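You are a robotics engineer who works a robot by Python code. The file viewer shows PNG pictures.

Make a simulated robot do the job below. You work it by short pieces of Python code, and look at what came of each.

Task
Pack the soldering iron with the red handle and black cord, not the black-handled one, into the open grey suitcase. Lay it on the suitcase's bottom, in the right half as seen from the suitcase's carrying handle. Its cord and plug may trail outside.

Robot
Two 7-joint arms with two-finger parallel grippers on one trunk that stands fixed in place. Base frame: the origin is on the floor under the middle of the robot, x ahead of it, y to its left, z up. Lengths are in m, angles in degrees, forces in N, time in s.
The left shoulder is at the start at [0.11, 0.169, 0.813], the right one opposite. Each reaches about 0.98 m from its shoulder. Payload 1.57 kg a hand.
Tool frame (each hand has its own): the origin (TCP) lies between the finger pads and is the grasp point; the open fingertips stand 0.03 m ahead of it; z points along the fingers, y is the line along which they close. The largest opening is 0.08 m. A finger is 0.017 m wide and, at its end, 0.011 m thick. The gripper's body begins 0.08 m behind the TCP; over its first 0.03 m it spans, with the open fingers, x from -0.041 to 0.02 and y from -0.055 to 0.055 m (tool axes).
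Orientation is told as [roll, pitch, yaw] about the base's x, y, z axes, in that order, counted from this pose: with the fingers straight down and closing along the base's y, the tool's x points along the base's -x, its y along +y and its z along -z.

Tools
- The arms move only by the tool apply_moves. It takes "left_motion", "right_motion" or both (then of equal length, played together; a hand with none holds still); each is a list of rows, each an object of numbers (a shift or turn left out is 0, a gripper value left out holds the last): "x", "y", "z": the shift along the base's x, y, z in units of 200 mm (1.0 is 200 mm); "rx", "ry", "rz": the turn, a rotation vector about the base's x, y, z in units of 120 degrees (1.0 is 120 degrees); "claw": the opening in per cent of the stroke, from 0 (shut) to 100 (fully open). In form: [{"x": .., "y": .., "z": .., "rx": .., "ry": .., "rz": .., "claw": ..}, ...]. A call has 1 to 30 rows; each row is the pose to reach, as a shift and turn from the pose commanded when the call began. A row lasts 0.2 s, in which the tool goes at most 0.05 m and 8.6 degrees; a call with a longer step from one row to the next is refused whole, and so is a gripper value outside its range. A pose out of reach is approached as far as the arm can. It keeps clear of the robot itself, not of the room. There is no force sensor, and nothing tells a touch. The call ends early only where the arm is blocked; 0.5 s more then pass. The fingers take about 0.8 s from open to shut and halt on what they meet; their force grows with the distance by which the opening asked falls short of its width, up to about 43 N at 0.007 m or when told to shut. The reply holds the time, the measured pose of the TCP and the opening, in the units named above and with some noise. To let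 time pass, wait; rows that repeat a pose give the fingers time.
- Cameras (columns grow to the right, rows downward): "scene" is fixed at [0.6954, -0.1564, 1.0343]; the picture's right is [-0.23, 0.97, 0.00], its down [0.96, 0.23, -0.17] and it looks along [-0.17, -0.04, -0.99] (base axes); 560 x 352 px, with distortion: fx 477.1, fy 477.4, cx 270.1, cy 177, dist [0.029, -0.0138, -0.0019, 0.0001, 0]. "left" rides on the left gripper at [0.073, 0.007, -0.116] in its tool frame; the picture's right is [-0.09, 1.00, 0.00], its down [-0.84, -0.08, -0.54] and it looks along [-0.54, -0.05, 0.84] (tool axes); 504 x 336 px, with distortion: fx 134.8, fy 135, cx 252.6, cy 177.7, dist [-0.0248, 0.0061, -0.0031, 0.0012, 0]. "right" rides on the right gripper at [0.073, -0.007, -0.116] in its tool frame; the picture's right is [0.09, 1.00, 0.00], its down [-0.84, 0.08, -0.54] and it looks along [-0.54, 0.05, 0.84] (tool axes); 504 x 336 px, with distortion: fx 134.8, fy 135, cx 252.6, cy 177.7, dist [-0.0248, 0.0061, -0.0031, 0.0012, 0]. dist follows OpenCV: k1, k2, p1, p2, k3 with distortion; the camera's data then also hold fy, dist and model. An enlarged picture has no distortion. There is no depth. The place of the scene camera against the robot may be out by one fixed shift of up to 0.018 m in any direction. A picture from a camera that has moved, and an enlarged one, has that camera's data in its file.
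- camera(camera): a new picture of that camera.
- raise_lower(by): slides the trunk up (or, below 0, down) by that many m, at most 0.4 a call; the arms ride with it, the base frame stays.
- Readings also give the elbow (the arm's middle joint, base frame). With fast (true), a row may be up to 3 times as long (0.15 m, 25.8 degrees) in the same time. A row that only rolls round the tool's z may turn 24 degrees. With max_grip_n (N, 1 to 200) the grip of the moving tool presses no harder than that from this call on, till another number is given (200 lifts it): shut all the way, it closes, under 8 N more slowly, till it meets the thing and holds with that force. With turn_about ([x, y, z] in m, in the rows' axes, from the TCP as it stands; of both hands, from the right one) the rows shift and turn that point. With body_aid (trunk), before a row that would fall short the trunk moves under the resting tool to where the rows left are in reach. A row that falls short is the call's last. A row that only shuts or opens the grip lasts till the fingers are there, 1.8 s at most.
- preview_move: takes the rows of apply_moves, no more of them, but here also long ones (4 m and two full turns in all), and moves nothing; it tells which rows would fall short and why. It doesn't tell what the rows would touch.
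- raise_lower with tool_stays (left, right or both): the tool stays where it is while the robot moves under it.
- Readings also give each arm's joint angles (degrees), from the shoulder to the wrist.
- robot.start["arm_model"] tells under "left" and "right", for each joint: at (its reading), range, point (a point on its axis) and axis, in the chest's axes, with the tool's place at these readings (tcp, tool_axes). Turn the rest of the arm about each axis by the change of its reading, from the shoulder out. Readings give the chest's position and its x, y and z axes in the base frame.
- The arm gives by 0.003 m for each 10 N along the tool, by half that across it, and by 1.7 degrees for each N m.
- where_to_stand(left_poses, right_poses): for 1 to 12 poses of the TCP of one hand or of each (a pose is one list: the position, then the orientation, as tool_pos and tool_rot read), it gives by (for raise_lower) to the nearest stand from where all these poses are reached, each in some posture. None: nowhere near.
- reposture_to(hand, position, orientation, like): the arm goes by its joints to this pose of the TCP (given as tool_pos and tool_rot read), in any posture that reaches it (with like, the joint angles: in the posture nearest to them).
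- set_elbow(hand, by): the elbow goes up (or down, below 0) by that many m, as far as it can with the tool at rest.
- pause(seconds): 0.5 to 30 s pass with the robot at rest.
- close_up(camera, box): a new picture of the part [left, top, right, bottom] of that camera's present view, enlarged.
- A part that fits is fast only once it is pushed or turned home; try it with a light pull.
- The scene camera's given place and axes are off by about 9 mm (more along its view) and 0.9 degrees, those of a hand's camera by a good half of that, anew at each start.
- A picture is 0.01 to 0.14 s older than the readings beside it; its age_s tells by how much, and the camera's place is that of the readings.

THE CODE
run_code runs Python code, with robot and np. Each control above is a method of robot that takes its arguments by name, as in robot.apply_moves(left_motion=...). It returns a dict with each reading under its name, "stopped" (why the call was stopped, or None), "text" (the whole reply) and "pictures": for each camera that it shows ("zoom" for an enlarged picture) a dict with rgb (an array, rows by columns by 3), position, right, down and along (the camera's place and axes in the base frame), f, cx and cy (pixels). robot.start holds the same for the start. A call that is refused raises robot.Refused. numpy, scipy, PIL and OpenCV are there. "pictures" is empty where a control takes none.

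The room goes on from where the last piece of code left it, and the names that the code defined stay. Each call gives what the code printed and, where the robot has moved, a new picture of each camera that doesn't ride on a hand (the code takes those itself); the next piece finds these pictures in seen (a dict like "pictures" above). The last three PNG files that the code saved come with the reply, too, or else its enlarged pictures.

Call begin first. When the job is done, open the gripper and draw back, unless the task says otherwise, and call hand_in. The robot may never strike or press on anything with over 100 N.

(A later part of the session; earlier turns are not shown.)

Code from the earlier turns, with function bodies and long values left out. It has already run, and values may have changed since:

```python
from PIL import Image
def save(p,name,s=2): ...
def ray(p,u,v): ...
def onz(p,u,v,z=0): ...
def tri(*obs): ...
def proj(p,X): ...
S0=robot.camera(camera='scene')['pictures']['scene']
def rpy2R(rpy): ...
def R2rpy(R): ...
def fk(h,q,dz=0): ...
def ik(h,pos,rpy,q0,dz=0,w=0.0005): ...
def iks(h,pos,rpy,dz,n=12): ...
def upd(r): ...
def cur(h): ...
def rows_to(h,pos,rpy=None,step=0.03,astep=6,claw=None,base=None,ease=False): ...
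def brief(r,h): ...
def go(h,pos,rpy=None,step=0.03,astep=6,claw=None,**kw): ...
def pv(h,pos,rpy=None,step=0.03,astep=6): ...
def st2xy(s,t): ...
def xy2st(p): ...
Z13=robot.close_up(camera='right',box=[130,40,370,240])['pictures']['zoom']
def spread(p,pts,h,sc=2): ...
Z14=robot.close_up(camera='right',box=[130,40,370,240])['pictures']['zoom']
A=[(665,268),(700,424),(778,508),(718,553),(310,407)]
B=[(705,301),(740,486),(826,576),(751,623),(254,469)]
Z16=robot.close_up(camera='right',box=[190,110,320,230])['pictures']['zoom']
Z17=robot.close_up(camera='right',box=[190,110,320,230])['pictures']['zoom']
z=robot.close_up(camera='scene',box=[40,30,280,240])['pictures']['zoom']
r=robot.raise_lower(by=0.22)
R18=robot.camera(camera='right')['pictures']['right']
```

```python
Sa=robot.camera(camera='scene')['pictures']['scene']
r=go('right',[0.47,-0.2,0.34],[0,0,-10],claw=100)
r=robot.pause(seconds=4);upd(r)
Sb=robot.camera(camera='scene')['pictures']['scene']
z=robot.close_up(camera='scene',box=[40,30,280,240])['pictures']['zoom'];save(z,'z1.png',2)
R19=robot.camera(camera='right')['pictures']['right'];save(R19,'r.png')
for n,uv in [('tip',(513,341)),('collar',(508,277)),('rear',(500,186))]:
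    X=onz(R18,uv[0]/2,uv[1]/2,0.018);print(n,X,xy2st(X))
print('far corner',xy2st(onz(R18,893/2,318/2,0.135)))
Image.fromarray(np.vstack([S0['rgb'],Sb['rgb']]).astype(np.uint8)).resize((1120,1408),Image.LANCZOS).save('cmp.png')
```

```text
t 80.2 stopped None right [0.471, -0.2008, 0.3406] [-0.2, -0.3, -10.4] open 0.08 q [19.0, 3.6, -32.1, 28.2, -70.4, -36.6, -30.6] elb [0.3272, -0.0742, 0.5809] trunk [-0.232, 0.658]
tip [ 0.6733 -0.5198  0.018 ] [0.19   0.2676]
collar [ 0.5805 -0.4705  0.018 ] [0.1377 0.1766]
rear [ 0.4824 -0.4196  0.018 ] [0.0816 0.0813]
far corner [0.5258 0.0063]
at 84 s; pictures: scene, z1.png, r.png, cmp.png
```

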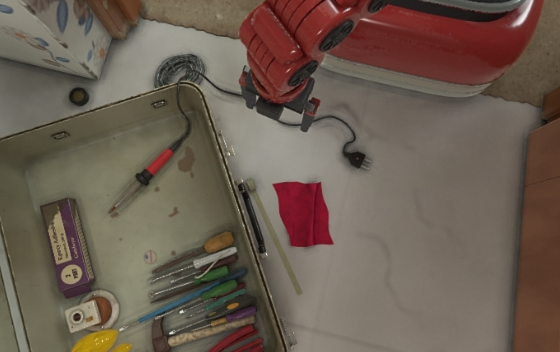

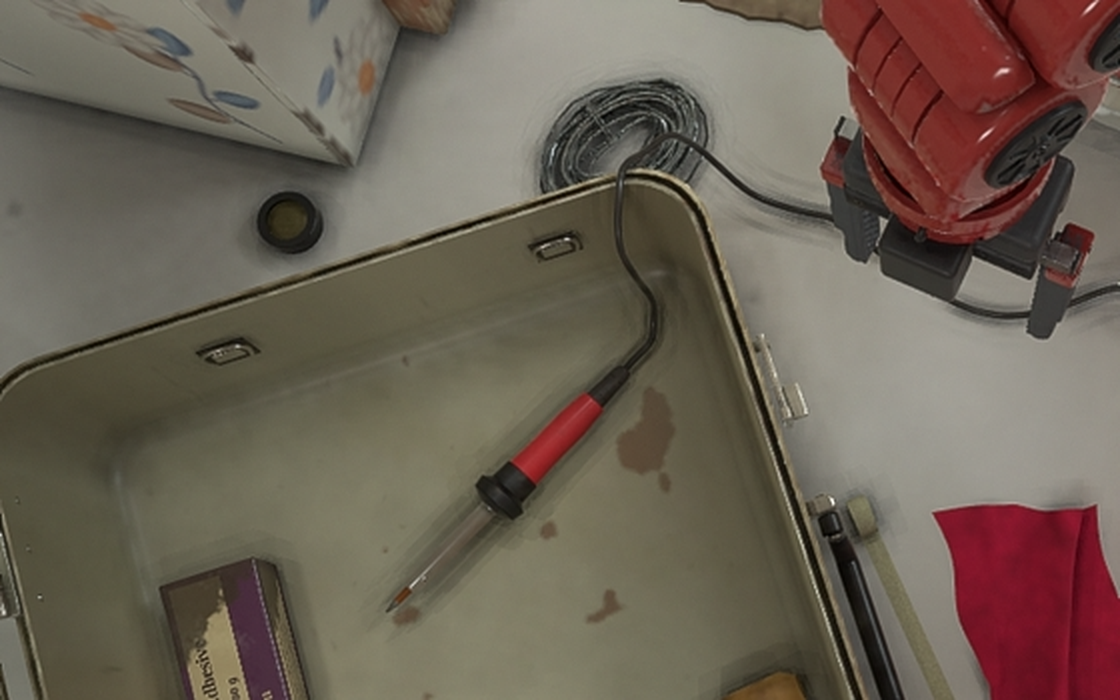

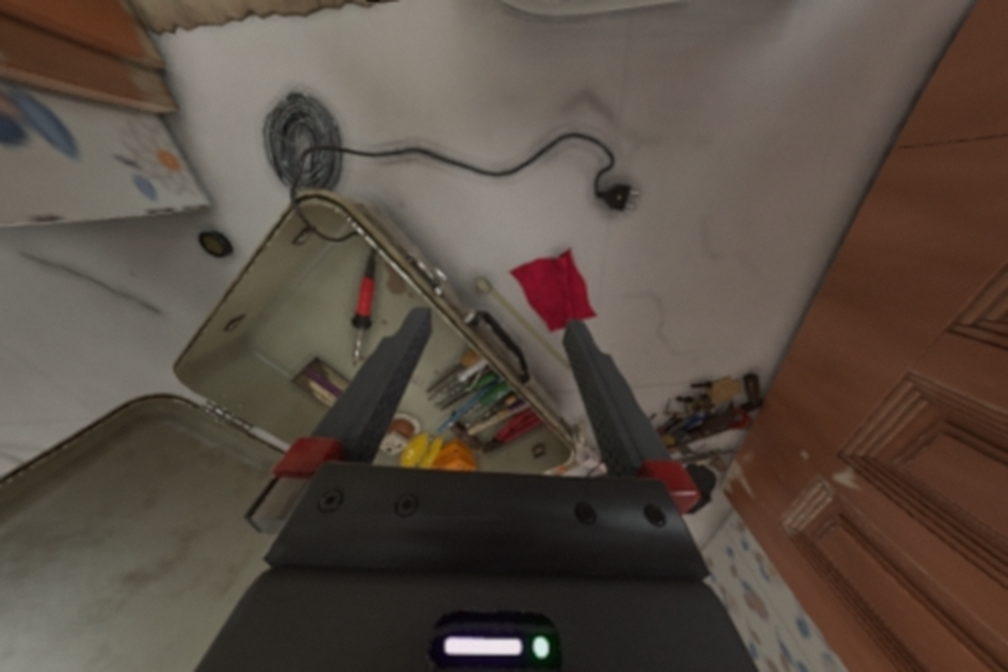

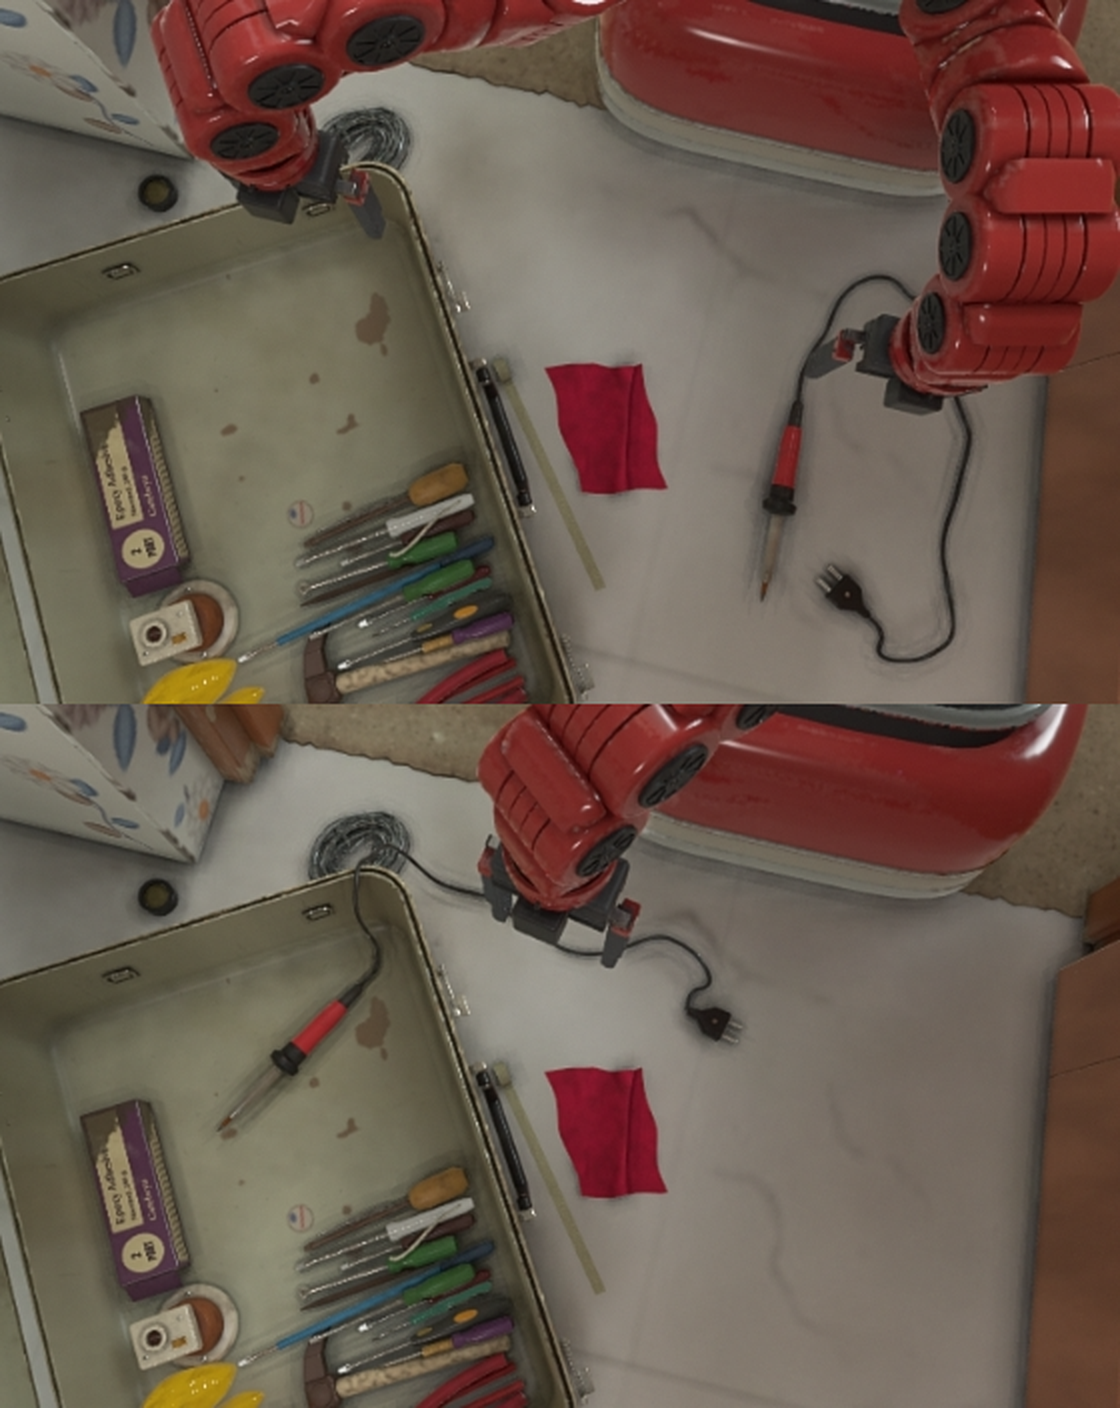

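Request:
hand_in()

```text
Handed in.
```

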